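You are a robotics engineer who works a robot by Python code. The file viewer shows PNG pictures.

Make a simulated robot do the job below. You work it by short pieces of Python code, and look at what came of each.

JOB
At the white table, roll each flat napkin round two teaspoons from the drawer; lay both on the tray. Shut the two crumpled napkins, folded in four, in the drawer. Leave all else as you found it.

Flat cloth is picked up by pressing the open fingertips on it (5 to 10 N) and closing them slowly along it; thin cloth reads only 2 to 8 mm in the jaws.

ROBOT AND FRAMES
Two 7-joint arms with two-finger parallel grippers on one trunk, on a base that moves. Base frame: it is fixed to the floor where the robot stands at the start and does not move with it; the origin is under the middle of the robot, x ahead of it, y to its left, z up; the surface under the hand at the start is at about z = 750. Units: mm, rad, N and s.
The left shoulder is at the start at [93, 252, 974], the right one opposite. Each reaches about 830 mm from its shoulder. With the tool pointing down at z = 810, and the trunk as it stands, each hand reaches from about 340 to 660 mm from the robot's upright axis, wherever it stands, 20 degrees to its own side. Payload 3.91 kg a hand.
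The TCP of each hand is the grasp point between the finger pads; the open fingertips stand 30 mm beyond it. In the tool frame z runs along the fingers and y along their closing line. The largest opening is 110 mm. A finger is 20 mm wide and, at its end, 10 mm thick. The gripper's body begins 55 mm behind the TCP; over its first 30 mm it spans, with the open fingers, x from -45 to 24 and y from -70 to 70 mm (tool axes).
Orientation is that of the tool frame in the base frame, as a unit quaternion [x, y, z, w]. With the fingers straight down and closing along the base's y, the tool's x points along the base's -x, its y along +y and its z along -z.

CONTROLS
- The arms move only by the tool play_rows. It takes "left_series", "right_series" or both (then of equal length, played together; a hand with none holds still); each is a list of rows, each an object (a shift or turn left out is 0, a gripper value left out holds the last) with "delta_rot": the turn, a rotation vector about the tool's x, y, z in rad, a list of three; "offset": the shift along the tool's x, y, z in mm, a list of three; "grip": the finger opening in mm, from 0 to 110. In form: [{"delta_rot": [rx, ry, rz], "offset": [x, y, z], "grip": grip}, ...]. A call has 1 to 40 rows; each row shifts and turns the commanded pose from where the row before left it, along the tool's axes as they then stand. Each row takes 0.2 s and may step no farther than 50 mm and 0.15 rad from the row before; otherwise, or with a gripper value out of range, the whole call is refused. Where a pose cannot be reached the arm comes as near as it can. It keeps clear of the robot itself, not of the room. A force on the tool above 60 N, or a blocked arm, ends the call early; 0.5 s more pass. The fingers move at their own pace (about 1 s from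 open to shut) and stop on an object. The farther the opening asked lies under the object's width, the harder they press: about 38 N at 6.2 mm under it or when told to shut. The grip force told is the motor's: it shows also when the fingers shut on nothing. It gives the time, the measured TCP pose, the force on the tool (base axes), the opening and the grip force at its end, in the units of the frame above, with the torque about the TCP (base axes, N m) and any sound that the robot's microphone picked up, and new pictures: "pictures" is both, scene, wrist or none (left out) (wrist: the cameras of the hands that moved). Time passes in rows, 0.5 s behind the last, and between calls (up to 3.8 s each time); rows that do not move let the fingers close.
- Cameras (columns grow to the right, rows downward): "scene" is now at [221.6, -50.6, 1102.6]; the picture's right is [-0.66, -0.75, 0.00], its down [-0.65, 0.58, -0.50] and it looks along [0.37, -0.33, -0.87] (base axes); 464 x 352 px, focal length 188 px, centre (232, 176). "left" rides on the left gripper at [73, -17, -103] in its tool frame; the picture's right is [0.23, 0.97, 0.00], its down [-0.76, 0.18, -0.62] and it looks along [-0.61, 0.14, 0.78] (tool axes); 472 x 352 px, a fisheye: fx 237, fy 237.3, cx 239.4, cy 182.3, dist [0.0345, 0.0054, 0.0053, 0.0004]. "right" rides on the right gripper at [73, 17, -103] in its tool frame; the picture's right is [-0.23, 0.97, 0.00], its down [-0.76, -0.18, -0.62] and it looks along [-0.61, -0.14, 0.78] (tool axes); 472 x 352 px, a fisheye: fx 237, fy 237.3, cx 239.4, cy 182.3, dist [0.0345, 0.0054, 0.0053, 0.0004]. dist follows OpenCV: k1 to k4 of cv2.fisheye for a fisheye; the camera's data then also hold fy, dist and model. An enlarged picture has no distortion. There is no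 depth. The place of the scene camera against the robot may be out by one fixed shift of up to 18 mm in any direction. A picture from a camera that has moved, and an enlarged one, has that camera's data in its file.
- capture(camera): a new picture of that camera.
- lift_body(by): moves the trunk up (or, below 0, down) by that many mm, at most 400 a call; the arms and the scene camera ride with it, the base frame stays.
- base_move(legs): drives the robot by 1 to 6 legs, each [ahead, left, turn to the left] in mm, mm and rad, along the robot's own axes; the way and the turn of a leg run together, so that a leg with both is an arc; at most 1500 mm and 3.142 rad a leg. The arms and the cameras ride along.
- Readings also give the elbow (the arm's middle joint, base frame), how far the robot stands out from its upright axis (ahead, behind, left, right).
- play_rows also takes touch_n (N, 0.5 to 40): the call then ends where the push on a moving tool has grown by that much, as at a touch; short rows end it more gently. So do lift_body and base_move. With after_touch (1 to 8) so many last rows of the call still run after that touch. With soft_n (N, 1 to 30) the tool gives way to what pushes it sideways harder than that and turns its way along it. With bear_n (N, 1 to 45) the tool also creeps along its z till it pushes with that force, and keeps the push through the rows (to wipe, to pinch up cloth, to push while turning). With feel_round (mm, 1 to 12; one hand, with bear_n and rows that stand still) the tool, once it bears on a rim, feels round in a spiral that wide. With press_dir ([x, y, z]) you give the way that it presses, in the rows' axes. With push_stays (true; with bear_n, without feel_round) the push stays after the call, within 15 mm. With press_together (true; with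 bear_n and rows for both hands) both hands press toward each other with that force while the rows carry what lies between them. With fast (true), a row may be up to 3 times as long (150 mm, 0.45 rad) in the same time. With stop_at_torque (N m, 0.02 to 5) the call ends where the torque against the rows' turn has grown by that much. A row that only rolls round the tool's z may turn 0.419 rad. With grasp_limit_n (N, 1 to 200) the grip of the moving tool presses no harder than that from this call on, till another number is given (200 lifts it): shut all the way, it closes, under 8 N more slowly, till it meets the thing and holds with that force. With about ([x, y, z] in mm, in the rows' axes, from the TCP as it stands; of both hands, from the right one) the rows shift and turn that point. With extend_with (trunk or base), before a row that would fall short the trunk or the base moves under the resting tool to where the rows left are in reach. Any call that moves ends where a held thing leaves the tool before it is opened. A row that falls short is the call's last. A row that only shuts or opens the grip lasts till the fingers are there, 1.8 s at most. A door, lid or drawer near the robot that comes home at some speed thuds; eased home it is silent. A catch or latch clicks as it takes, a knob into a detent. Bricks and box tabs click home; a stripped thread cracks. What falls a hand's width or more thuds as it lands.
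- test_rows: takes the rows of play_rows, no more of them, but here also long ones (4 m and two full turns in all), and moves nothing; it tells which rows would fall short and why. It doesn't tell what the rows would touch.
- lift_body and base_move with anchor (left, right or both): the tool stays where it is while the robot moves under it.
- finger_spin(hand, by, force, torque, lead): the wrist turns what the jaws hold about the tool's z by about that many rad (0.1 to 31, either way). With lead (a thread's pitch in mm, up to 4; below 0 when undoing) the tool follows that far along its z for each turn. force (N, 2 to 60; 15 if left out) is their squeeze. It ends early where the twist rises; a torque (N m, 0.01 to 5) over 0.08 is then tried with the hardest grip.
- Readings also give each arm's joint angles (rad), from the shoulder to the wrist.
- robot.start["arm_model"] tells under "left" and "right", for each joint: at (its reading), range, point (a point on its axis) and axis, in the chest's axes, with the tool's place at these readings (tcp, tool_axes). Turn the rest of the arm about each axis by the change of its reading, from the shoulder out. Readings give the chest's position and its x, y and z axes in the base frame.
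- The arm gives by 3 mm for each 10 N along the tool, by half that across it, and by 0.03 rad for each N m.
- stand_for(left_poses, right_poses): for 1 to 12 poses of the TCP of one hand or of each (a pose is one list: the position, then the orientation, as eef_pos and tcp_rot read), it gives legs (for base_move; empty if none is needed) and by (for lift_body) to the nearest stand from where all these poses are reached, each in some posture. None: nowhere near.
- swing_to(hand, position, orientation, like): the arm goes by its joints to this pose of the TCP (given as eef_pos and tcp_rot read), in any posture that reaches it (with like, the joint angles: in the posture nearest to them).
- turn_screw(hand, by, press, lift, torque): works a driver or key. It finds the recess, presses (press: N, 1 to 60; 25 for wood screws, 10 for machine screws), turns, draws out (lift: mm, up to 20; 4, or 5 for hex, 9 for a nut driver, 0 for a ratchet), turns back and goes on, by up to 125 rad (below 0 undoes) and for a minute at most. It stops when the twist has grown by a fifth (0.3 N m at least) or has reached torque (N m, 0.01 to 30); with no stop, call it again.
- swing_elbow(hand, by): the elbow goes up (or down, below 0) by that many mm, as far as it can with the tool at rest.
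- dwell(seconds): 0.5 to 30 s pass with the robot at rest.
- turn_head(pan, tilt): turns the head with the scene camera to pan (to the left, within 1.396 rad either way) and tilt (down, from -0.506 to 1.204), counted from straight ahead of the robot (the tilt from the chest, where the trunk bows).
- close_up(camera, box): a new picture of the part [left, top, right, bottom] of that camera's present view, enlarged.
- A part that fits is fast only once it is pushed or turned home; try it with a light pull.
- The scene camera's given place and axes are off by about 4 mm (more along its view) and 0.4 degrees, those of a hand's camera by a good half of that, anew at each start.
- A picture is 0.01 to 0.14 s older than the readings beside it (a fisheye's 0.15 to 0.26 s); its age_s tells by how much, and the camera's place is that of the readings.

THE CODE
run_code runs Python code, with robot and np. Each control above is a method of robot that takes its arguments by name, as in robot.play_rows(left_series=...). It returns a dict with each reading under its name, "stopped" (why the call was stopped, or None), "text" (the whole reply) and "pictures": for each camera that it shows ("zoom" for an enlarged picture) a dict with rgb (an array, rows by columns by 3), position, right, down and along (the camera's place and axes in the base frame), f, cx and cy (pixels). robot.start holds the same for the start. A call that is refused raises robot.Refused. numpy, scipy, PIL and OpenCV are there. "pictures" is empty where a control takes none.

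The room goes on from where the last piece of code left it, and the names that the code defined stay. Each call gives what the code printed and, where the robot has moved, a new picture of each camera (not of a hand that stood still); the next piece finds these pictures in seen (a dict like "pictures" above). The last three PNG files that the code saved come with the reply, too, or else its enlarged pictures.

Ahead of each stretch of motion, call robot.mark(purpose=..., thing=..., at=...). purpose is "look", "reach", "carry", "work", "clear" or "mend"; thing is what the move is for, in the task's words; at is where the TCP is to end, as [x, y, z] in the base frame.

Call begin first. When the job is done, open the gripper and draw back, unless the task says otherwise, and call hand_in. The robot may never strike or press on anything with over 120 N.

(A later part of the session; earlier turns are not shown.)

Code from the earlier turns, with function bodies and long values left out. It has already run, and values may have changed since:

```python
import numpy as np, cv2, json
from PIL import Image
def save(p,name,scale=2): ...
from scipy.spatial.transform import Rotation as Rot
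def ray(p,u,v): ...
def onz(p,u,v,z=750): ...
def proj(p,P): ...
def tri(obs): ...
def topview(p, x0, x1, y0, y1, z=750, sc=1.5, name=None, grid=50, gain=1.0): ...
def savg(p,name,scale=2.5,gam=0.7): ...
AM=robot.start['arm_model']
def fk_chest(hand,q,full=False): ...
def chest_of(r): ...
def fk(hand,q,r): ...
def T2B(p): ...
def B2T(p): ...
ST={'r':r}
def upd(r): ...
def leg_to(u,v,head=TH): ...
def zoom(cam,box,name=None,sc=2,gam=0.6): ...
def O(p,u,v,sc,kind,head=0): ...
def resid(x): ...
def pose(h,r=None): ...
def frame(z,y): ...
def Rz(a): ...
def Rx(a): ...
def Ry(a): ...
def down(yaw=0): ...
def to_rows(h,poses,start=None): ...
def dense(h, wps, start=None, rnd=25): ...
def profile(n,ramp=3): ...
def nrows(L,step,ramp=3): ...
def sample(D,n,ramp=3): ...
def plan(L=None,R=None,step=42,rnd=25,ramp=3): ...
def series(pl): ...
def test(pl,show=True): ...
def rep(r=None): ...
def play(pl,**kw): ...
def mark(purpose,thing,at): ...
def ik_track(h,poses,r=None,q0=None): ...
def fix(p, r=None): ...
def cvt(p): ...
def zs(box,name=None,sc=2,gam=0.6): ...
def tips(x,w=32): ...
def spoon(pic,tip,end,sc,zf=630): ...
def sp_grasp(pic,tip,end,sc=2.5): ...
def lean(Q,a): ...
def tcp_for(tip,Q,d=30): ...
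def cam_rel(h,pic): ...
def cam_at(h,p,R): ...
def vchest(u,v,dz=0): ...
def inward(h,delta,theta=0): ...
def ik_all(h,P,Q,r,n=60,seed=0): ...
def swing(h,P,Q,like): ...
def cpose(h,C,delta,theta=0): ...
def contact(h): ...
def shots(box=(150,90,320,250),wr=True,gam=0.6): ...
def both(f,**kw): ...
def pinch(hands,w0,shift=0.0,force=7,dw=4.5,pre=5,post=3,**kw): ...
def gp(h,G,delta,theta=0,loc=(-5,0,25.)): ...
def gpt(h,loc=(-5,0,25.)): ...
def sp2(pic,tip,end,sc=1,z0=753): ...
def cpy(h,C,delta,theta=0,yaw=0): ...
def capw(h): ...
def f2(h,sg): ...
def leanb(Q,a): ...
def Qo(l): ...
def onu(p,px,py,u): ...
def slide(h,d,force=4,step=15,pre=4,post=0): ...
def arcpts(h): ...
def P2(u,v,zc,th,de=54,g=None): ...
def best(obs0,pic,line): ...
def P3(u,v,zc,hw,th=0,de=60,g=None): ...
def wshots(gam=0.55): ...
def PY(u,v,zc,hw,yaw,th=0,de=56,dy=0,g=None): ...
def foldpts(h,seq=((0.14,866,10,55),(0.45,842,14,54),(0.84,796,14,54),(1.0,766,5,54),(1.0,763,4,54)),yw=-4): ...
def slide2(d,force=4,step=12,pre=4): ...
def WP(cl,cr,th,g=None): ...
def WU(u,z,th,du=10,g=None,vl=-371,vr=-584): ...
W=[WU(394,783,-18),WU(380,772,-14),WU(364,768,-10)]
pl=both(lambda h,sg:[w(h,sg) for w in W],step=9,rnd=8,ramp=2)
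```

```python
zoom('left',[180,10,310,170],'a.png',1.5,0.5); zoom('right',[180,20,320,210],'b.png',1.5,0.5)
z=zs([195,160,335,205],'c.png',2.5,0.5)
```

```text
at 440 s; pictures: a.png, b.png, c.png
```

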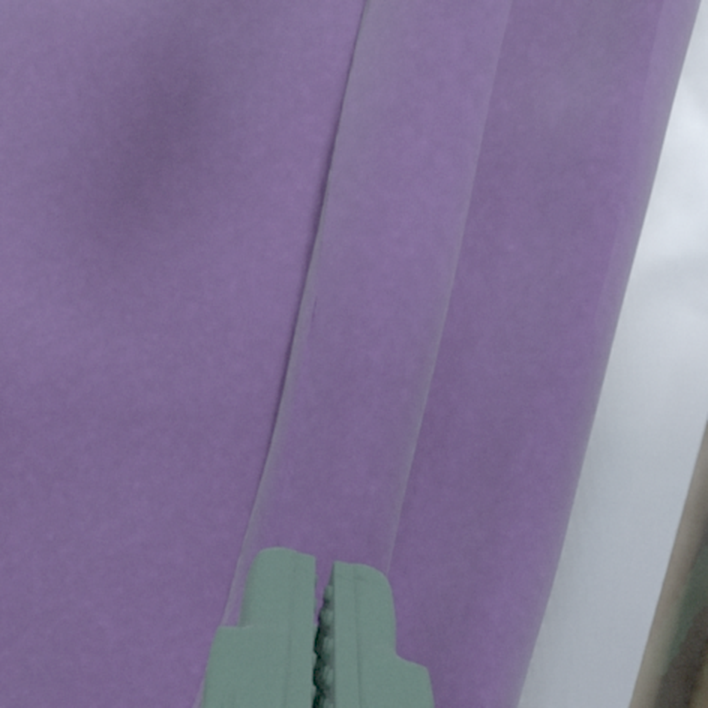

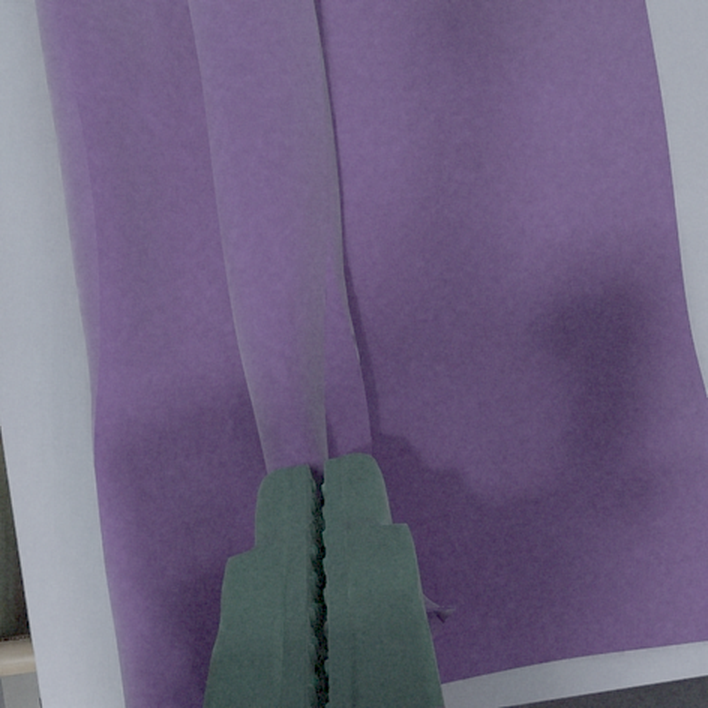

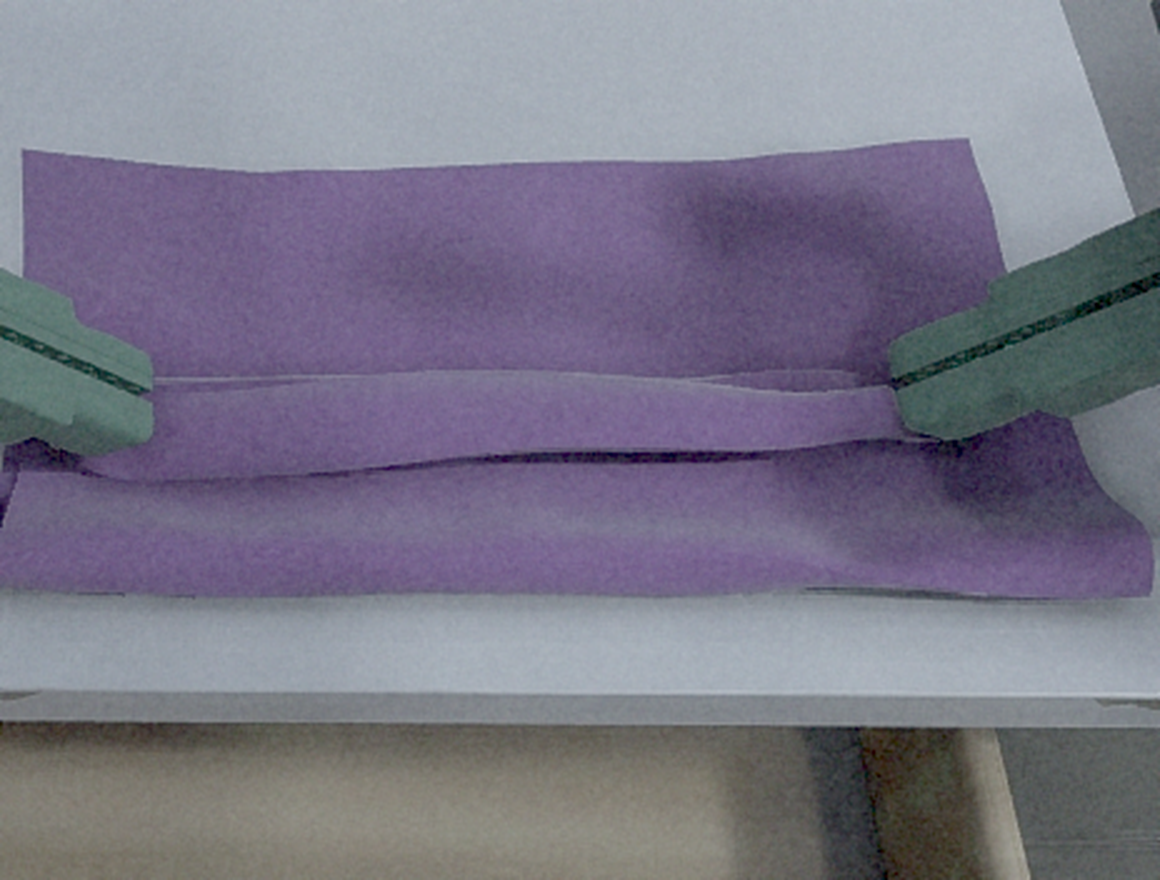

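```python
W=[WU(400,769,-14),WU(434,766,-14,du=14)]
pl=both(lambda h,sg:[w(h,sg) for w in W],step=12,rnd=8,ramp=2)
print(test(pl)['text'][:200], len(pl['left']))
mark('work','purple napkin: lay the top hem on the lower hem',(426,-362,796))
r=play(pl); rep()
z=shots(box=(130,100,340,260)); 
ims=[np.asarray(Image.open(n)) for n in []]
zoom('left',[170,0,330,200],'b.png',1.3,0.5); zoom('right',[160,0,320,200],'c.png',1.3,0.5)
```

```text
every row is in reach
every row is in reach 8
t 441.8 stopped None
left [ 426.2 -362.4  795.4] z [ 0.22 -0.56 -0.79] y [-0.97 -0.05 -0.24] F [0.3 0.2 0.4] open 1.6 gf 13.2 q [ 1.89  0.74 -1.28  2.05 -1.8   1.09 -0.34] elb [261.  24. 900.]
right [ 441.8 -594.1  795.4] z [ 0.17  0.59 -0.79] y [0.97 0.05 0.24] F [-0.3  0.9  0. ] open 1.6 gf 15.7 q [ 2.15  0.99 -1.59  1.98 -1.4   0.9  -0.8 ] elb [ 216. -946.  964.]
>> left joints allow a turn about the tool's z of: [2.618, -3.84]
>> right joints allow a turn about the tool's z of: [3.84, -2.094]
at 442 s; pictures: scene, right, left, a.png, b.png, c.png
```

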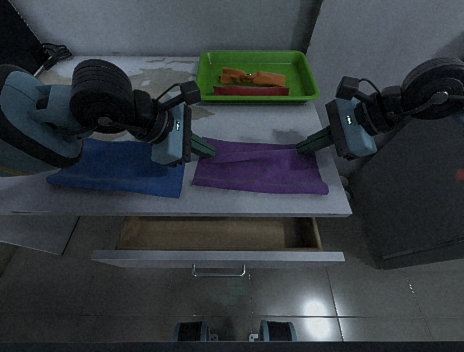

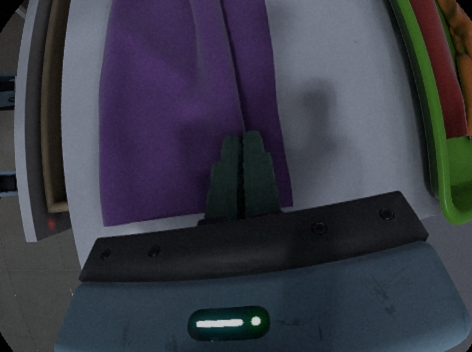

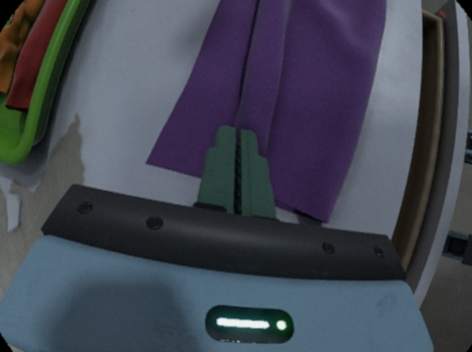

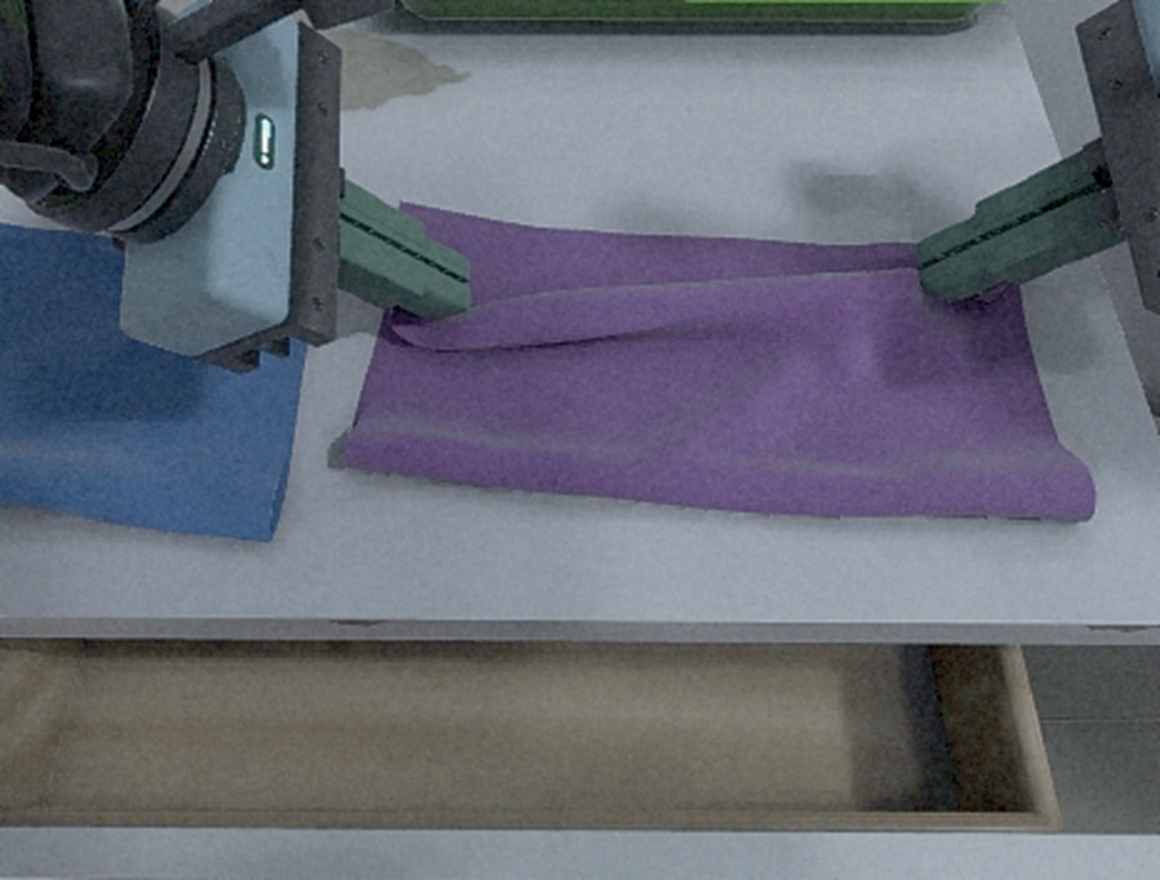

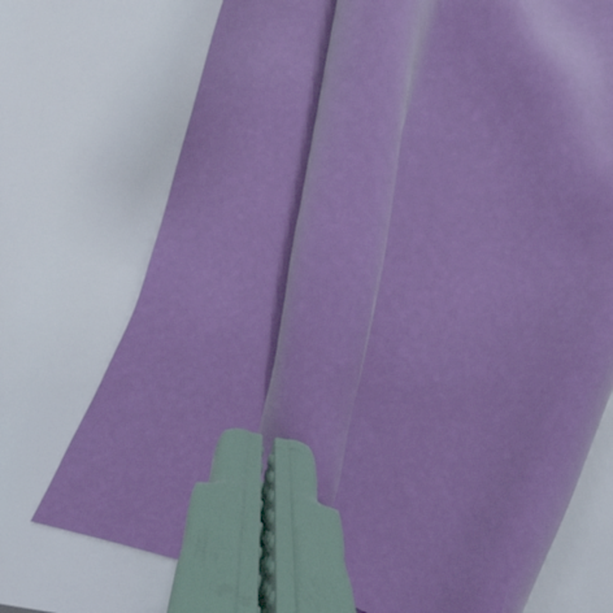

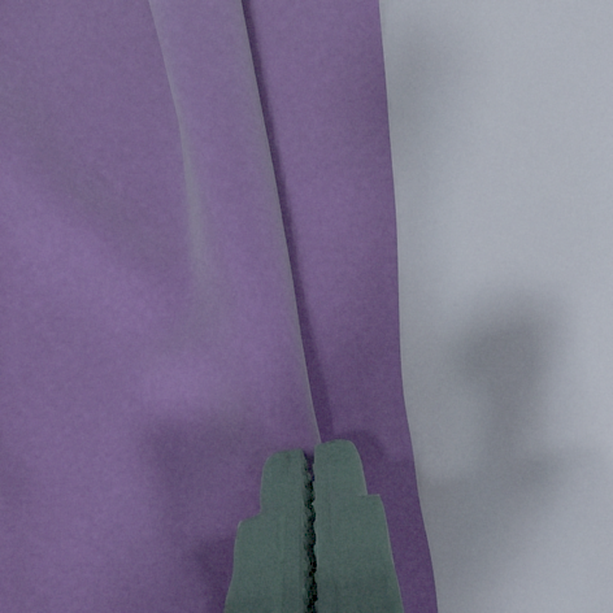

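```python
yw=np.radians(0)
W=[WP((437,-372,785),(449,-585,775),-4),WP((450,-373,795),(451,-586,781),12)]
pl=both(lambda h,sg:[w(h,sg) for w in W],step=12,rnd=8,ramp=2)
print(test(pl)['text'][:200], len(pl['left']))
mark('mend','purple napkin: run the pleat out',(456,-364,825))
r=play(pl); rep()
z=shots(box=(130,100,340,260)); 
zoom('left',[150,0,330,200],'b.png',1.3,0.5); zoom('right',[160,0,340,200],'c.png',1.3,0.5)
```

```text
every row is in reach
every row is in reach 15
t 445.0 stopped None
left [ 456.5 -363.9  824.8] z [-0.17 -0.57 -0.8 ] y [-0.98  0.    0.2 ] F [0.1 1.5 0. ] open 1.6 gf 14.3 q [ 1.96  0.57 -1.21  1.61 -1.29  1.38 -0.52] elb [296. -23. 914.]
right [ 457.9 -594.8  810.4] z [-0.17  0.57 -0.8 ] y [ 0.98  0.   -0.21] F [ 0.1  0.2 -0.1] open 1.6 gf 16.4 q [ 2.17  0.82 -1.55  1.63 -1.03  1.26 -0.78] elb [ 258. -906.  966.]
>> left joints allow a turn about the tool's z of: [2.443, -4.189]
>> right joints allow a turn about the tool's z of: [4.363, -2.269]
at 445 s; pictures: scene, right, left, a.png, b.png, c.png
```

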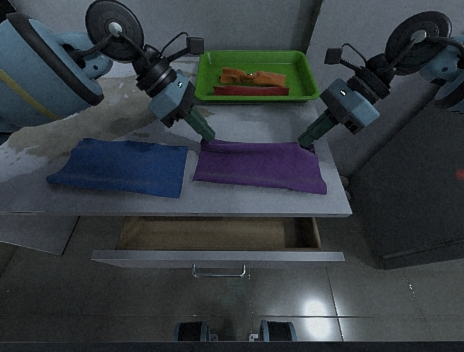

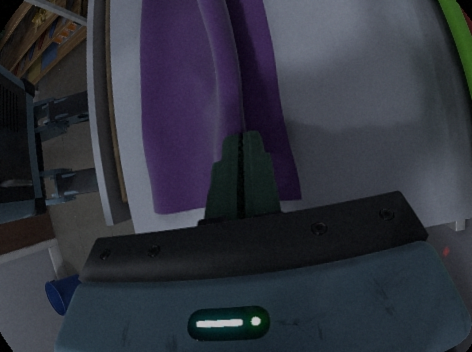

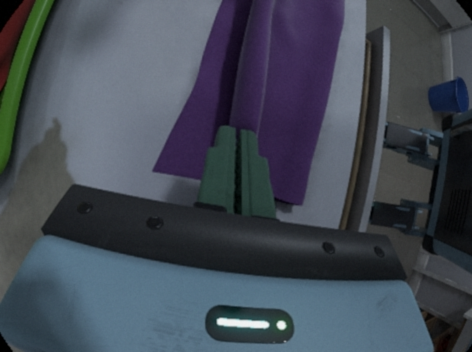

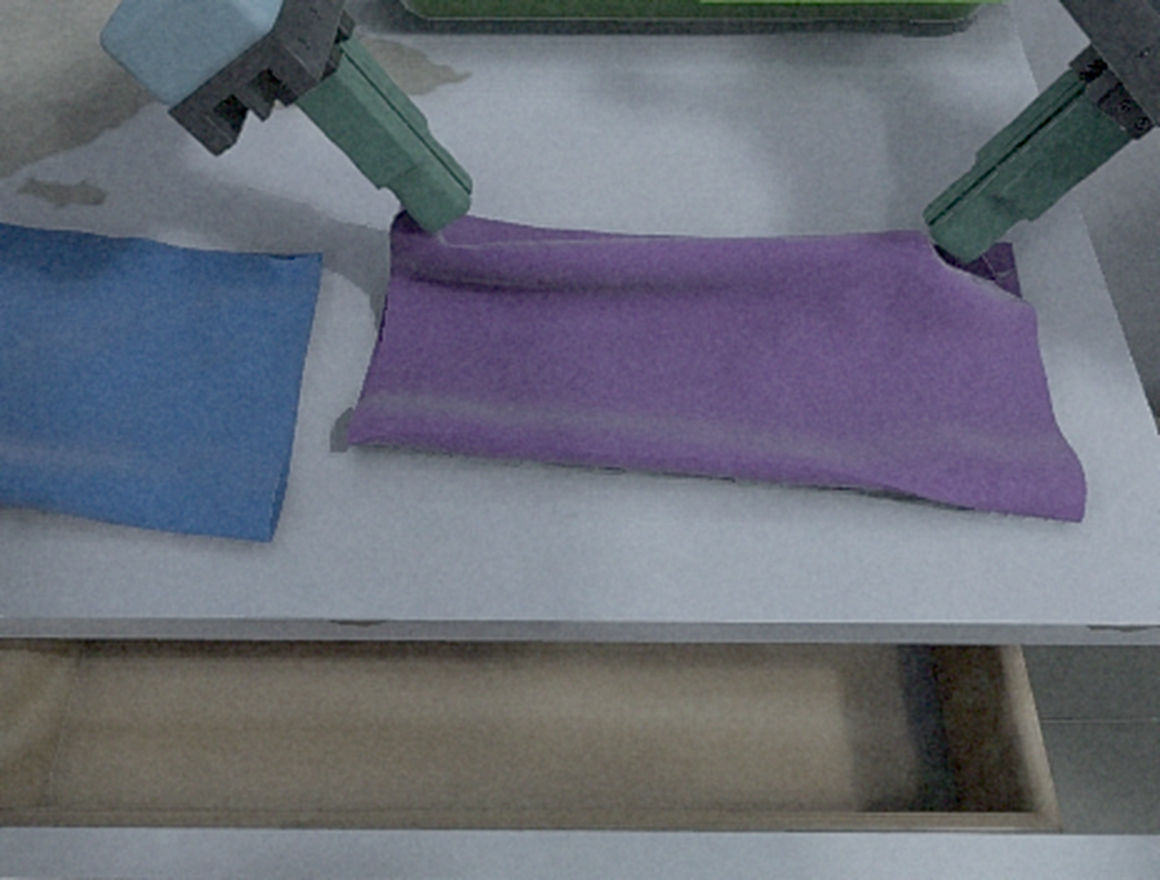

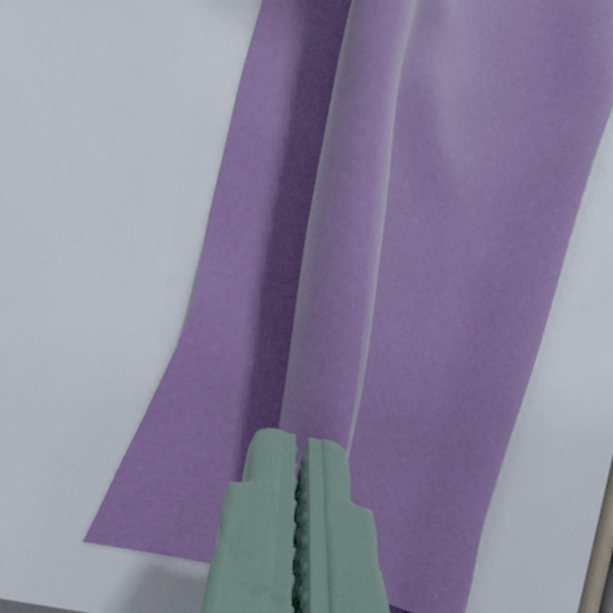

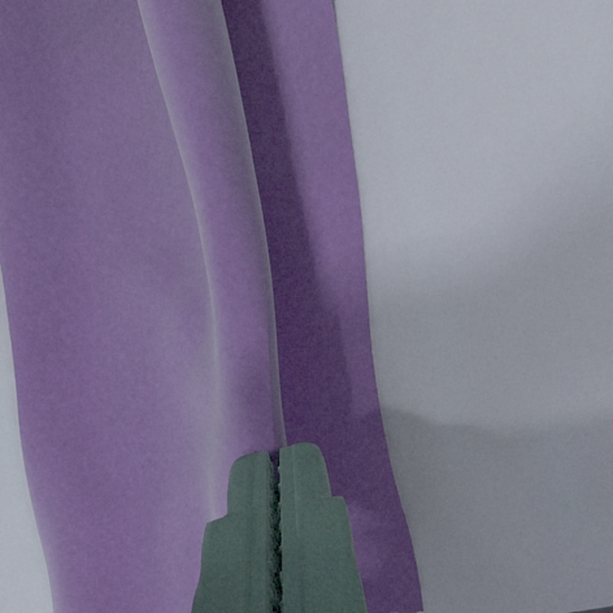

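```python
z=zs([285,128,335,178],'a.png',1.5,0.45)
z=zs([185,120,235,170],'b.png',1.5,0.45)
a=cvt(fix(zoom('scene',[170,115,350,215]))) if False else zs([170,115,350,215])
topview(a,310,540,-650,-320,z=756,sc=3,name='c.png',grid=20,gain=2.0)
```

```text
at 445 s; pictures: a.png, b.png, c.png
```

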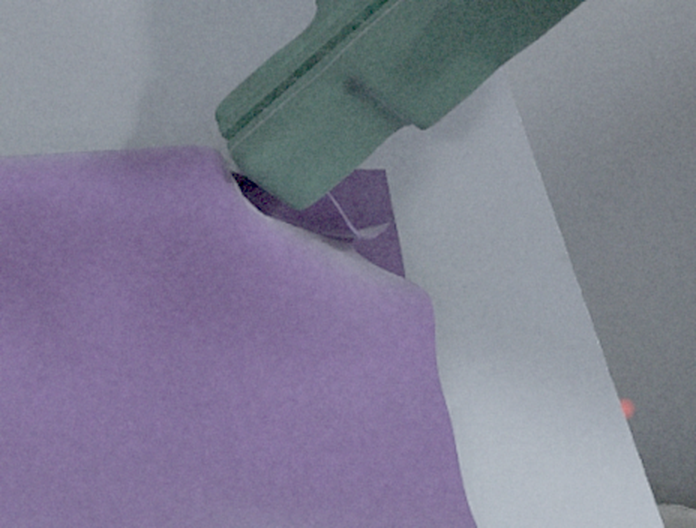

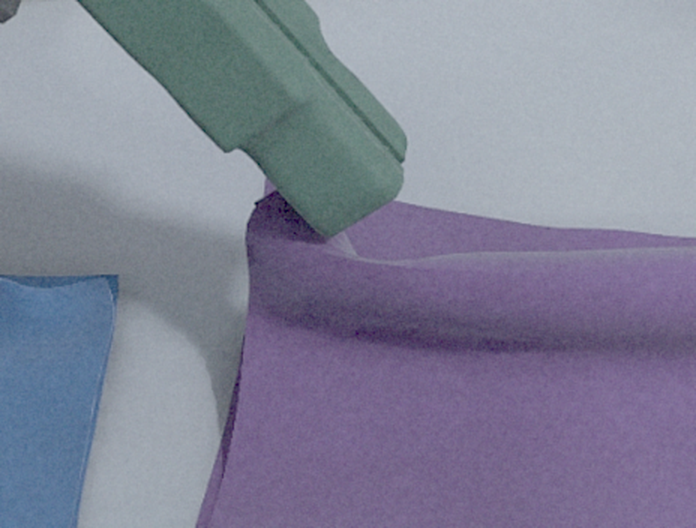

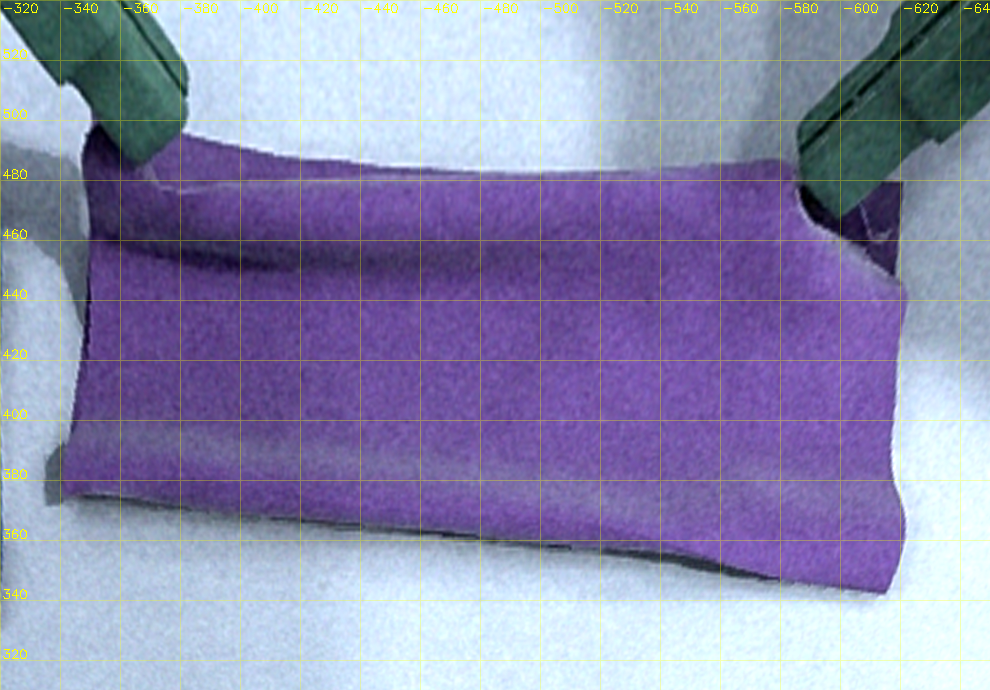

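```python
yw=np.radians(-3)
W=[WP((483,-374,777),(467,-586,774),2),WP((478,-374,763),(461,-586,763),0)]
pl=both(lambda h,sg:[w(h,sg) for w in W],step=9,rnd=5,ramp=2)
print(test(pl)['text'][:200], len(pl['left']))
mark('work','purple napkin: lay the top hem on the lower hem',(478,-365,793))
r=play(pl); rep()
mark('clear','purple napkin',(478,-365,840))
r=upd(robot.play_rows(left_series=[{'grip':24}],right_series=[{'grip':24}]))
W=[WP((478,-372,812),(461,-588,812),0,24)]
pl=both(lambda h,sg:[w(h,sg) for w in W],step=18,rnd=5,ramp=2)
r=play(pl); rep()
z=shots(box=(130,100,340,260)); 
zoom('left',[150,0,330,200],'b.png',1.3,0.5); zoom('right',[160,0,340,200],'c.png',1.3,0.5)
```

```text
every row is in reach
every row is in reach 10
t 447.3 stopped None
left [ 478.2 -364.7  793.4] z [-0.03 -0.57 -0.82] y [-1.    0.05  0.01] F [0.  0.9 1.2] open 1.6 gf 14.2 q [ 1.91  0.57 -1.23  1.62 -1.44  1.27 -0.67] elb [290. -22. 901.]
right [ 460.  -594.9  793.4] z [ 0.03  0.57 -0.82] y [ 1.   -0.05 -0.  ] F [-0.4  0.3  0.1] open 1.6 gf 15.9 q [ 2.16  0.9  -1.58  1.79 -1.22  1.04 -0.74] elb [ 240. -924.  966.]
>> left joints allow a turn about the tool's z of: [2.269, -3.665]
>> right joints allow a turn about the tool's z of: [4.189, -2.269]
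t 449.1 stopped None
left [ 478.4 -363.3  842.5] z [-0.03 -0.57 -0.82] y [-1.    0.05  0.  ] F [0.1 1.1 0.1] open 23.6 gf 0.1 q [ 2.    0.58 -1.21  1.62 -1.38  1.32 -0.63] elb [296. -20. 928.]
right [ 459.9 -597.7  842.9] z [ 0.04  0.57 -0.82] y [ 1.   -0.06  0.01] F [-0.2  0.1 -0.1] open 23.6 gf 0.0 q [ 2.24  0.91 -1.55  1.8  -1.17  1.12 -0.7 ] elb [ 237. -927.  986.]
>> left joints allow a turn about the tool's z of: [2.269, -3.665]
>> right joints allow a turn about the tool's z of: [4.189, -2.269]
at 449 s; pictures: scene, right, left, a.png, b.png, c.png
```

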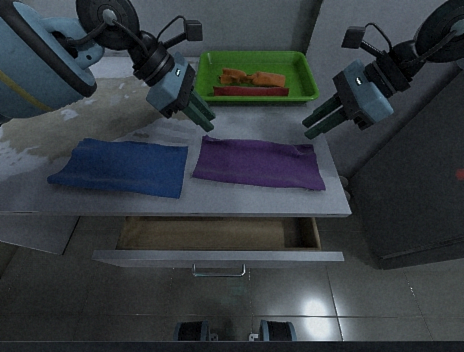

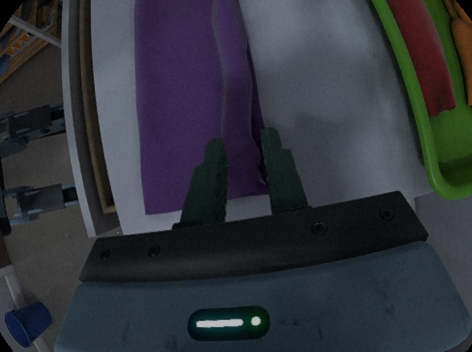

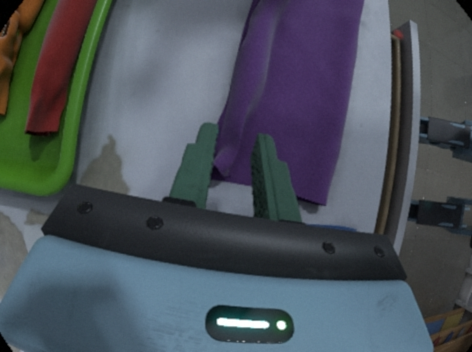

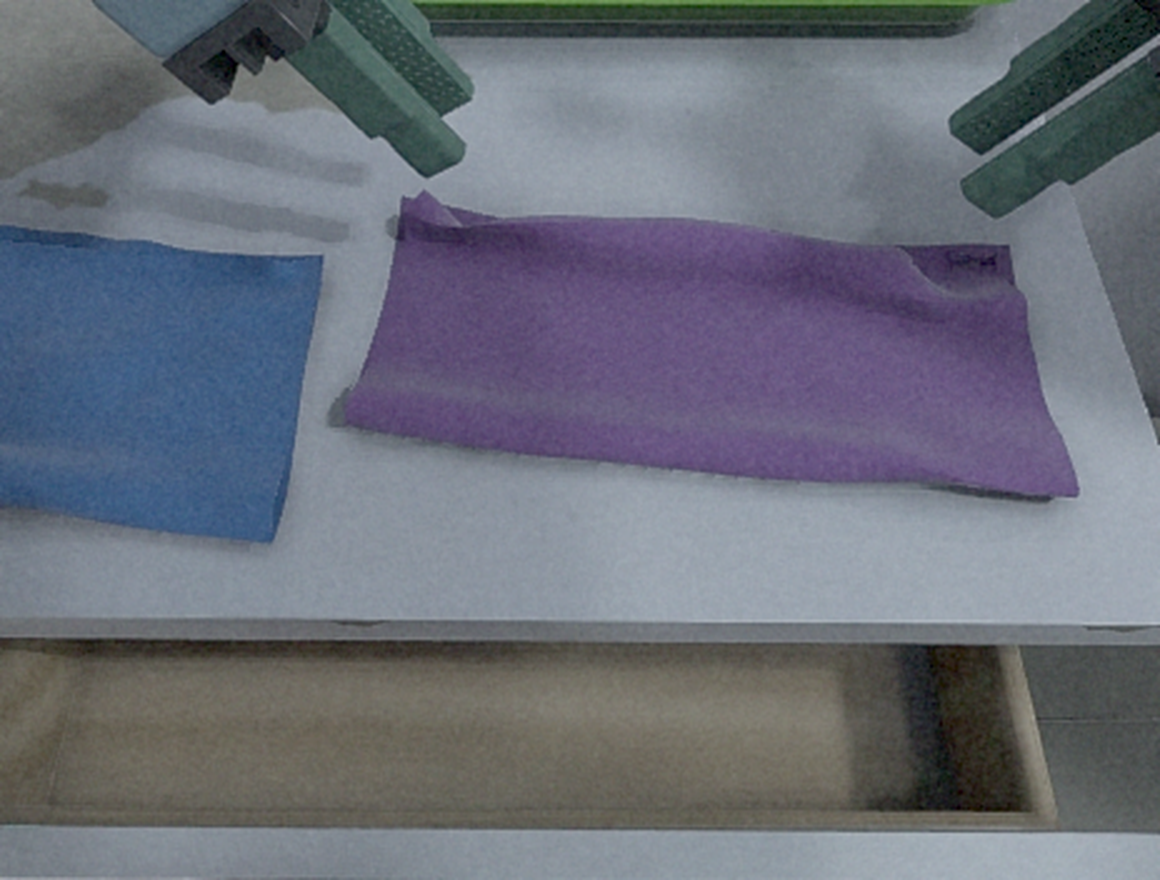

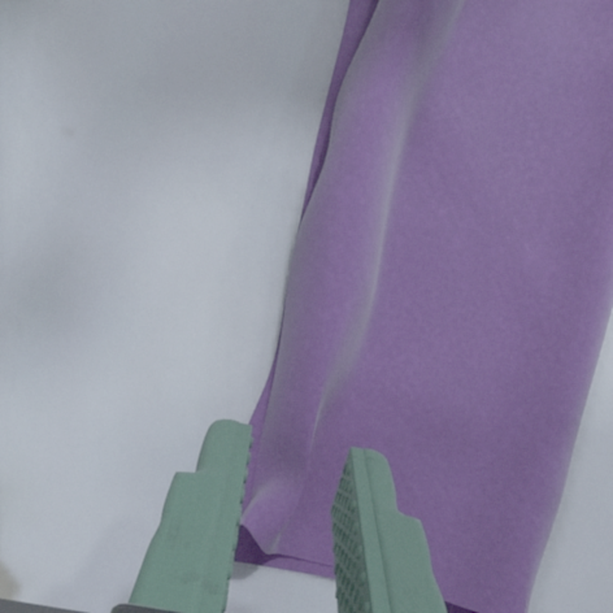

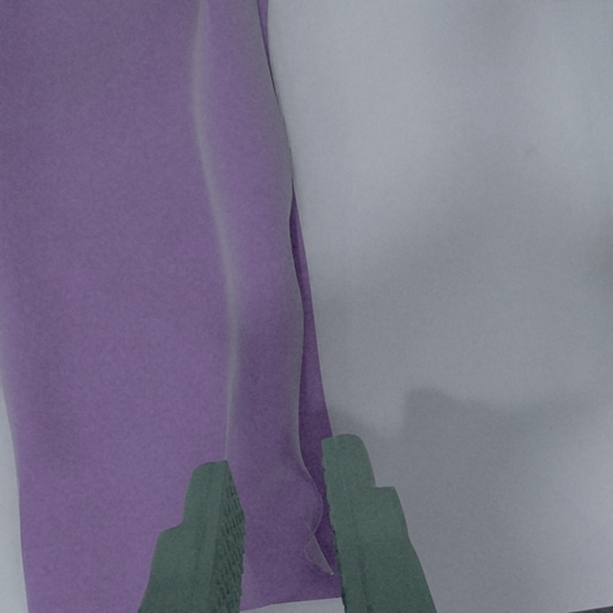

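```python
a=zs([170,115,350,215])
topview(a,310,540,-650,-320,z=756,sc=3,name='a.png',grid=20,gain=2.0)
b=zs([35,115,215,215])
topview(b,310,540,-345,-15,z=756,sc=3,name='b.png',grid=20,gain=2.0)
print({k:v for k,v in ST['r'].items() if k not in('pictures','text')})
```

```text
{'stopped': None, 't': 449.1, 'left_eef_pos': [407.4, -441.5, 842.5], 'left_tcp_rot': [-0.595, 0.746, -0.185, -0.235], 'left_wrist_force': [0.3, 1.1, 0.1], 'left_wrist_torque': [-0.12, 0.02, -0.01], 'left_opening': 23.6, 'left_grasp_force': 0.1, 'left_joint angles': [2.004, 0.576, -1.213, 1.623, -1.381, 1.323, -0.63], 'left_elbow': [288.3, -72.0, 928.0], 'right_eef_pos': [348.1, -669.0, 842.9], 'right_tcp_rot': [0.747, 0.593, 0.238, -0.184], 'right_wrist_force': [-0.2, 0.1, -0.1], 'right_wrist_torque': [0.01, -0.03, -0.04], 'right_opening': 23.6, 'right_grasp_force': 0.0, 'right_joint angles': [2.243, 0.909, -1.552, 1.798, -1.169, 1.117, -0.705], 'right_elbow': [71.0, -953.9, 986.1], "left joints allow a turn about the tool's z of": [2.269, -3.665], "right joints allow a turn about the tool's z of": [4.189, -2.269], 'trunk travel left (down, up)': [-235.0, 279.0], 'robot x, y, heading': [-157.1, -410.5, -0.173], 'stands out': [620.0, 320.0, 490.0, 560.0], 'chest position': [-84.0, -423.6, 991.2], 'chest axes': [[0.7883, -0.1373, -0.5998], [0.1716, 0.9852, 0.0], [0.5909, -0.103, 0.8001]], 'head pan, tilt': [-0.002, 1.002]}
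at 449 s; pictures: a.png, b.png
```

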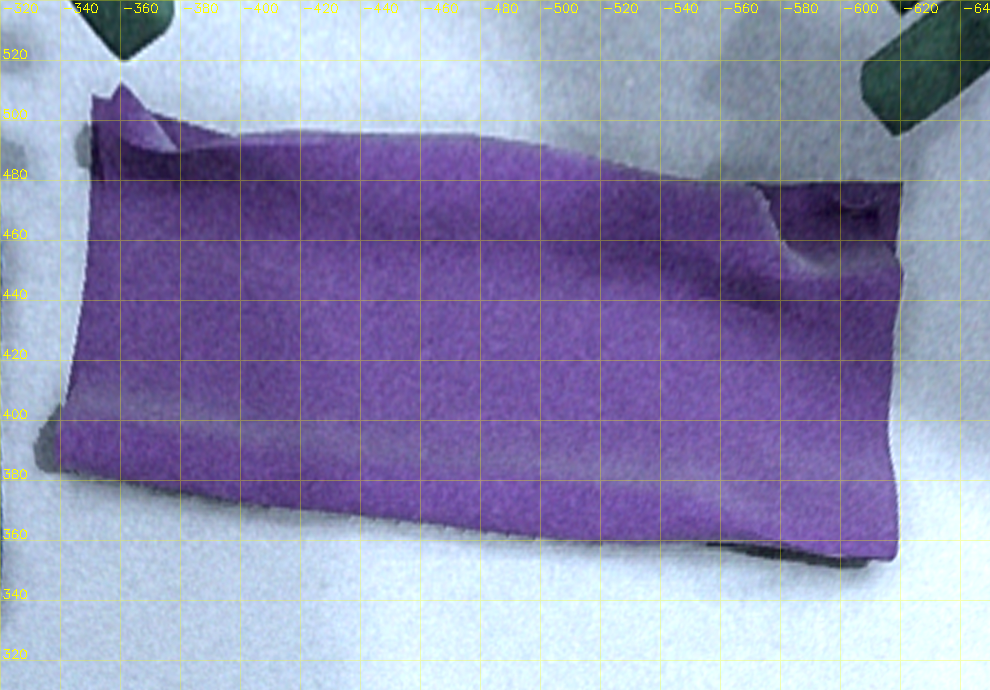

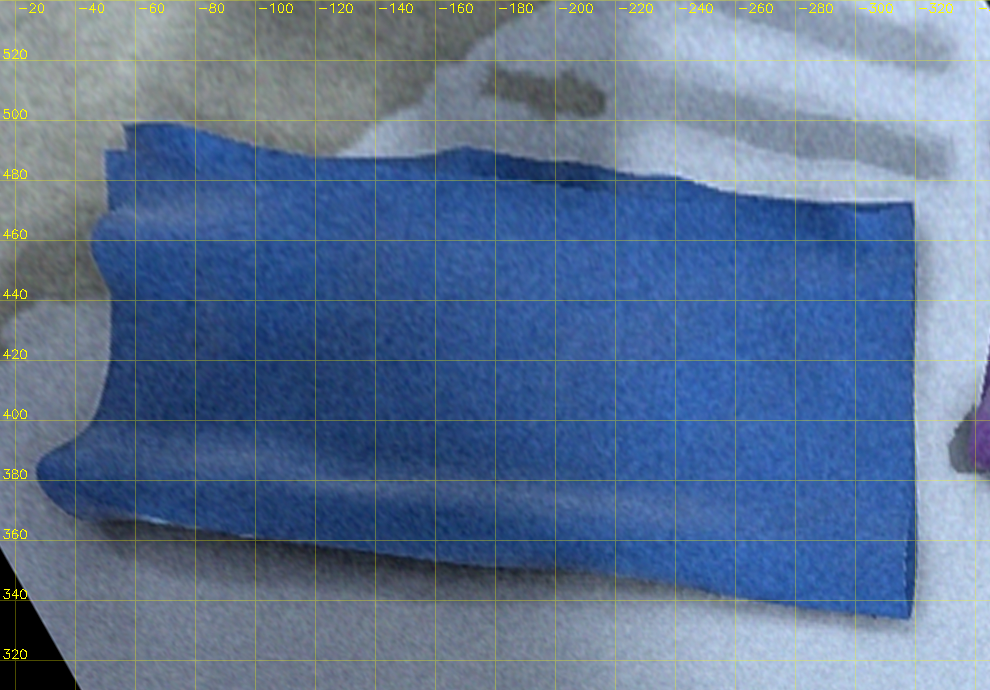

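```python
def PP(u,v,zc,hw,yaw,th=0,dl=60,dr=60,g=None):
    y=np.radians(yaw); t=np.array([-np.sin(y),np.cos(y),0])
    return lambda h,sg:(*cpy(h,np.array([u,v,zc])+sg*hw*t,dl if h=='left' else dr,th,y),g)
print({h:np.round(AM[h]['range'],2).tolist() for h in AM})
def simu(h,wps,stand,start,q0,verbose=True):
    r=vchest(*stand); S,P,Q,G=dense(h,wps,start=start,rnd=0)
    idx=np.linspace(0,len(S)-1,max(int(S[-1]/25),2)).astype(int)
    out=ik_track(h,[(P[i],Rot.from_quat(Q[i]).as_matrix()) for i in idx],r,q0)
    rg=np.array(AM[h]['range']); worst=max(e for q,e in out); mm=min(np.minimum(q-rg[:,0],rg[:,1]-q).min() for q,e in out)
    if verbose: print(h,'err %.3f margin %.2f'%(worst,mm),'qend',np.round(out[-1][0],2))
    return out[-1][0],(P[-1],Rot.from_quat(Q[-1]).as_matrix()),worst,mm
def chain(stand,seq):
    d=np.array([stand[0]+83,stand[1]+431,0.]); st={h:(pose(h)[0]+d,pose(h)[1]) for h in ('left','right')}; q={h:np.array(ST['r'][h+'_joint angles']) for h in st}
    for name,W,hs in seq:
        print('--',name)
        for h,sg in (('left',1),('right',-1)):
            if h in hs: q[h],st[h],_,_=simu(h,[w(h,sg) for w in W],stand,st[h],q[h])
B=('left','right')
hook=lambda u,z,th:(lambda h,sg:(*cpy(h,(u,-390,z),70,th,0),0))
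seq=[('hook',[hook(265,790,0),hook(265,705,0)],('left',)),('pull',[hook(200,705,10),hook(54,705,28)],('left',)),('up',[hook(90,790,20)],('left',)),
('purple pinch',[PP(420,-482,800,48,50,0,58,70),PP(422,-482,757,46,87,0,58,70)],B),
('lift',[PP(422,-482,920,46,87,0,58,70),PP(330,-478,920,46,40,0,58,70),PP(250,-475,800,46,0,0,58,70)],B),
('lay',[PP(240,-475,770,46,0,5,58,70),PP(100,-475,640,46,0,20,58,70)],B),
('out',[PP(160,-440,800,60,0,10,58,70)],B),
('blue pinch',[PP(380,-250,830,55,-45,0,70,58),PP(420,-183,790,48,-92,0,70,58),PP(420,-183,757,48,-92,0,70,58)],B),
('lift',[PP(420,-183,920,48,-92,0,70,58),PP(330,-260,920,48,-45,0,70,58),PP(250,-320,800,48,0,0,70,58)],B),
('lay',[PP(240,-320,770,48,0,5,70,58),PP(100,-320,640,48,0,20,70,58)],B)]
chain((-150,-360),seq)
```

```text
{'left': [[-1.15, 2.97], [-0.4, 2.57], [-2.57, 2.57], [0.03, 2.51], [-2.86, 2.86], [-2.01, 2.01], [-3.0, 3.0]], 'right': [[-1.15, 2.97], [-0.4, 2.57], [-2.57, 2.57], [0.03, 2.51], [-2.86, 2.86], [-2.01, 2.01], [-3.0, 3.0]]}
-- hook
left err 0.000 margin 0.48 qend [ 1.99  0.37 -1.52  2.02 -1.8   1.29  0.07]
-- pull
left err 0.000 margin 0.20 qend [ 1.8   0.32 -1.54  2.32 -1.63  1.25  0.45]
-- up
left err 0.000 margin 0.17 qend [ 2.01  0.28 -1.35  2.33 -1.47  1.36  0.52]
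-- purple pinch
left err 0.000 margin 0.18 qend [ 2.1  -0.08 -1.53  1.6  -2.25  1.65  1.58]
right err 0.000 margin 0.22 qend [ 2.24  0.22 -1.64  0.89 -1.28  1.79 -2.4 ]
-- lift
left err 0.000 margin 0.20 qend [ 1.93  0.32 -1.23  2.09 -1.76  1.36  0.12]
right err 0.001 margin 0.00 qend [ 2.17  1.   -1.39  2.33 -1.4   1.35 -0.24]
-- lay
left err 0.000 margin 0.31 qend [ 1.53  0.36 -1.5   2.2  -1.99  1.17  0.25]
right err 0.000 margin 0.04 qend [ 1.78  1.05 -1.68  2.47 -1.69  1.15 -0.15]
-- out
left err 0.000 margin 0.15 qend [ 1.87  0.45 -1.18  2.36 -1.64  1.37  0.32]
right err 0.039 margin 0.00 qend [ 2.16  0.97 -1.37  2.5  -1.28  1.34 -0.01]
-- blue pinch
left err 0.000 margin 0.04 qend [ 2.12  0.32 -1.36  0.96 -1.55  1.94 -2.51]
right err 0.000 margin 0.01 qend [ 2.21 -0.3  -1.64  1.33 -2.12  1.56  1.69]
-- lift
left err 0.001 margin 0.00 qend [ 2.29  0.76 -1.52  2.27 -1.45  1.26 -0.05]
right err 0.000 margin 0.09 qend [ 1.98  0.59 -1.25  2.23 -1.64  1.28  0.03]
-- lay
left err 0.000 margin 0.10 qend [ 1.91  0.75 -1.81  2.42 -1.75  1.06  0.12]
right err 0.000 margin 0.16 qend [ 1.57  0.63 -1.53  2.35 -1.92  1.09  0.15]
at 449 s; pictures: none, as the robot has not moved
```

```python
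seq=[('hook',[hook(265,790,0),hook(265,705,0)],('left',)),('pull',[hook(200,705,12),hook(54,705,30)],('left',)),('up',[hook(110,790,25)],('left',)),
('purple pinch',[PP(420,-482,800,48,50,0,56,73),PP(422,-482,757,46,87,0,56,73)],B),
('lift',[PP(415,-482,840,46,87,0,56,73),PP(385,-482,910,46,80,0,56,73),PP(320,-478,910,46,35,10,56,73),PP(250,-475,800,46,0,18,56,73)],B),
('lay',[PP(240,-475,770,46,0,20,56,73),PP(100,-475,640,46,0,22,56,73)],B),
('out',[PP(140,-470,740,50,0,22,56,73),PP(260,-400,810,60,-10,12,62,66)],B),
('blue pinch',[PP(380,-250,830,55,-50,0,73,56),PP(420,-183,790,48,-92,0,73,56),PP(420,-183,757,48,-92,0,73,56)],B),
('lift',[PP(413,-183,840,48,-92,0,73,56),PP(385,-190,910,48,-84,0,73,56),PP(320,-260,910,48,-35,10,73,56),PP(250,-320,800,48,0,18,73,56)],B),
('lay',[PP(240,-320,770,48,0,20,73,56),PP(100,-320,640,48,0,22,73,56)],B)]
for st_ in [(-150,-335),(-160,-335)]:
    print('=====',st_); chain(st_,seq)
a=zs([80,205,360,290])
topview(a,170,330,-650,-140,z=722,sc=2.2,name='a.png',grid=20,gain=2.0)
```

```text
===== (-150, -335)
-- hook
left err 0.000 margin 0.53 qend [ 2.    0.29 -1.53  1.96 -1.81  1.28  0.09]
-- pull
left err 0.000 margin 0.28 qend [ 1.8   0.24 -1.54  2.23 -1.6   1.23  0.45]
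-- up
left err 0.000 margin 0.28 qend [ 1.99  0.24 -1.35  2.17 -1.39  1.35  0.41]
-- purple pinch
left err 0.000 margin 0.24 qend [ 2.11 -0.16 -1.55  1.52 -2.28  1.63  1.6 ]
right err 0.001 margin 0.26 qend [ 2.25  0.32 -1.64  1.02 -1.31  1.75 -2.37]
-- lift
left err 0.000 margin 0.21 qend [ 1.84  0.23 -1.14  1.86 -1.54  1.4   0.05]
right err 0.001 margin 0.09 qend [ 2.42  0.95 -1.72  2.09 -1.05  1.39 -0.44]
-- lay
left err 0.000 margin 0.38 qend [ 1.48  0.3  -1.45  2.14 -1.99  1.18  0.23]
right err 0.000 margin 0.06 qend [ 2.09  1.06 -2.01  2.45 -1.59  1.05 -0.21]
-- out
left err 0.000 margin 0.34 qend [ 1.91  0.39 -1.11  1.9  -1.41  1.56 -0.23]
right err 0.000 margin 0.05 qend [ 2.44  0.92 -1.7   2.22 -1.18  1.14 -0.12]
-- blue pinch
left err 0.000 margin 0.06 qend [ 2.1   0.3  -1.32  1.01 -1.59  1.92 -2.44]
right err 0.000 margin 0.14 qend [ 2.44 -0.26 -1.86  1.46 -1.92  1.37  1.84]
-- lift
left err 0.001 margin 0.00 qend [ 1.88  0.51 -1.08  2.   -1.37  1.72 -0.04]
right err 0.000 margin 0.14 qend [ 2.11  0.69 -1.43  2.07 -1.2   1.15 -0.17]
-- lay
left err 0.000 margin 0.17 qend [ 1.48  0.62 -1.35  2.35 -1.8   1.48  0.1 ]
right err 0.000 margin 0.14 qend [ 1.78  0.74 -1.75  2.37 -1.82  0.86  0.11]
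===== (-160, -335)
-- hook
left err 0.000 margin 0.57 qend [ 2.    0.29 -1.53  1.93 -1.79  1.28  0.06]
-- pull
left err 0.000 margin 0.30 qend [ 1.81  0.25 -1.53  2.21 -1.58  1.24  0.41]
-- up
left err 0.000 margin 0.30 qend [ 1.99  0.25 -1.35  2.15 -1.38  1.36  0.38]
-- purple pinch
left err 0.000 margin 0.24 qend [ 2.11 -0.16 -1.55  1.49 -2.27  1.61  1.58]
right err 0.001 margin 0.25 qend [ 2.25  0.28 -1.64  0.94 -1.32  1.76 -2.42]
-- lift
left err 0.000 margin 0.23 qend [ 1.85  0.23 -1.14  1.82 -1.53  1.39  0.02]
right err 0.001 margin 0.08 qend [ 2.41  0.93 -1.71  2.05 -1.05  1.4  -0.46]
-- lay
left err 0.000 margin 0.40 qend [ 1.49  0.31 -1.45  2.11 -1.96  1.17  0.2 ]
right err 0.000 margin 0.09 qend [ 2.09  1.05 -1.99  2.42 -1.56  1.06 -0.24]
-- out
left err 0.000 margin 0.37 qend [ 1.92  0.39 -1.11  1.86 -1.41  1.56 -0.26]
right err 0.000 margin 0.08 qend [ 2.43  0.9  -1.69  2.18 -1.17  1.15 -0.14]
-- blue pinch
left err 0.000 margin 0.06 qend [ 2.11  0.26 -1.34  0.93 -1.6   1.91 -2.49]
right err 0.000 margin 0.14 qend [ 2.43 -0.26 -1.86  1.43 -1.92  1.36  1.81]
-- lift
left err 0.001 margin 0.00 qend [ 1.9   0.51 -1.09  1.96 -1.36  1.71 -0.07]
right err 0.000 margin 0.14 qend [ 2.11  0.68 -1.43  2.03 -1.19  1.16 -0.2 ]
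-- lay
left err 0.000 margin 0.20 qend [ 1.5   0.62 -1.35  2.32 -1.78  1.47  0.08]
right err 0.000 margin 0.17 qend [ 1.79  0.74 -1.74  2.35 -1.78  0.86  0.07]
at 449 s; pictures: a.png
```

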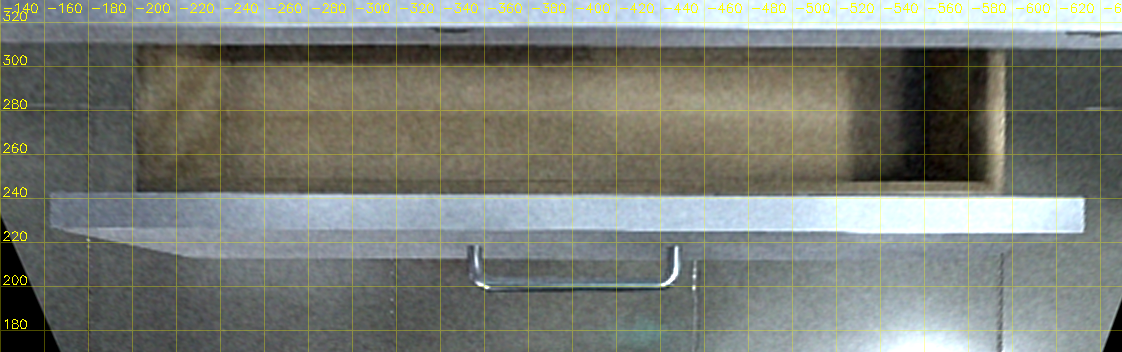

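```python
mark('reach','drawer: hook behind its front',(275,-384,731))
r=upd(robot.base_move(legs=[leg_to(-155,-335)])); rep()
print(B2T([*ST['r']['robot x, y, heading'][:2],0]),ST['r']['robot x, y, heading'][2])
hook=lambda u,z,th:(*cpy('left',(u,-392,z),72,th,0),0)
pl=plan(L=[hook(282,790,0),hook(276,745,0)],step=30,rnd=20,ramp=2)
t=test(pl)
if 'every row' in t['text']:
    r=play(pl); rep()
zoom('left',[120,0,360,230],'b.png',1.3,0.6)
a=zs([120,150,400,290],'a.png',2)
```

```text
t 450.9 stopped None
left [ 406.3 -268.8  842.1] z [-0.03 -0.57 -0.82] y [-1.    0.06  0.  ] F [0.1 1.1 0. ] open 23.6 gf 0.0 q [ 2.    0.58 -1.21  1.63 -1.38  1.32 -0.63] elb [225.  75. 927.]
right [ 387.4 -503.1  842.6] z [ 0.04  0.57 -0.82] y [ 1.   -0.06  0.01] F [-0.1 -0.1 -0.2] open 23.6 gf 0.0 q [ 2.24  0.91 -1.55  1.8  -1.17  1.12 -0.71] elb [ 164. -831.  986.]
[-155.44657107 -334.99255744    0.        ] -0.177
every row is in reach
t 453.3 stopped None
left [ 275.7 -392.4  776.4] z [-0.   -0.31 -0.95] y [-1.  0.  0.] F [0.2 1.3 0.3] open 0.0 gf 0.1 q [ 2.06  0.26 -1.48  1.89 -1.71  1.35  0.05] elb [261. -27. 931.]
right [ 387.2 -503.   842.4] z [ 0.04  0.57 -0.82] y [ 1.   -0.06  0.01] F [-0.3  0.   0.1] open 23.6 gf 0.1 q [ 2.24  0.91 -1.55  1.8  -1.17  1.12 -0.7 ] elb [ 163. -831.  986.]
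>> left joints allow a turn about the tool's z of: [2.967, -2.967]
at 453 s; pictures: scene, right, left, b.png, a.png
```

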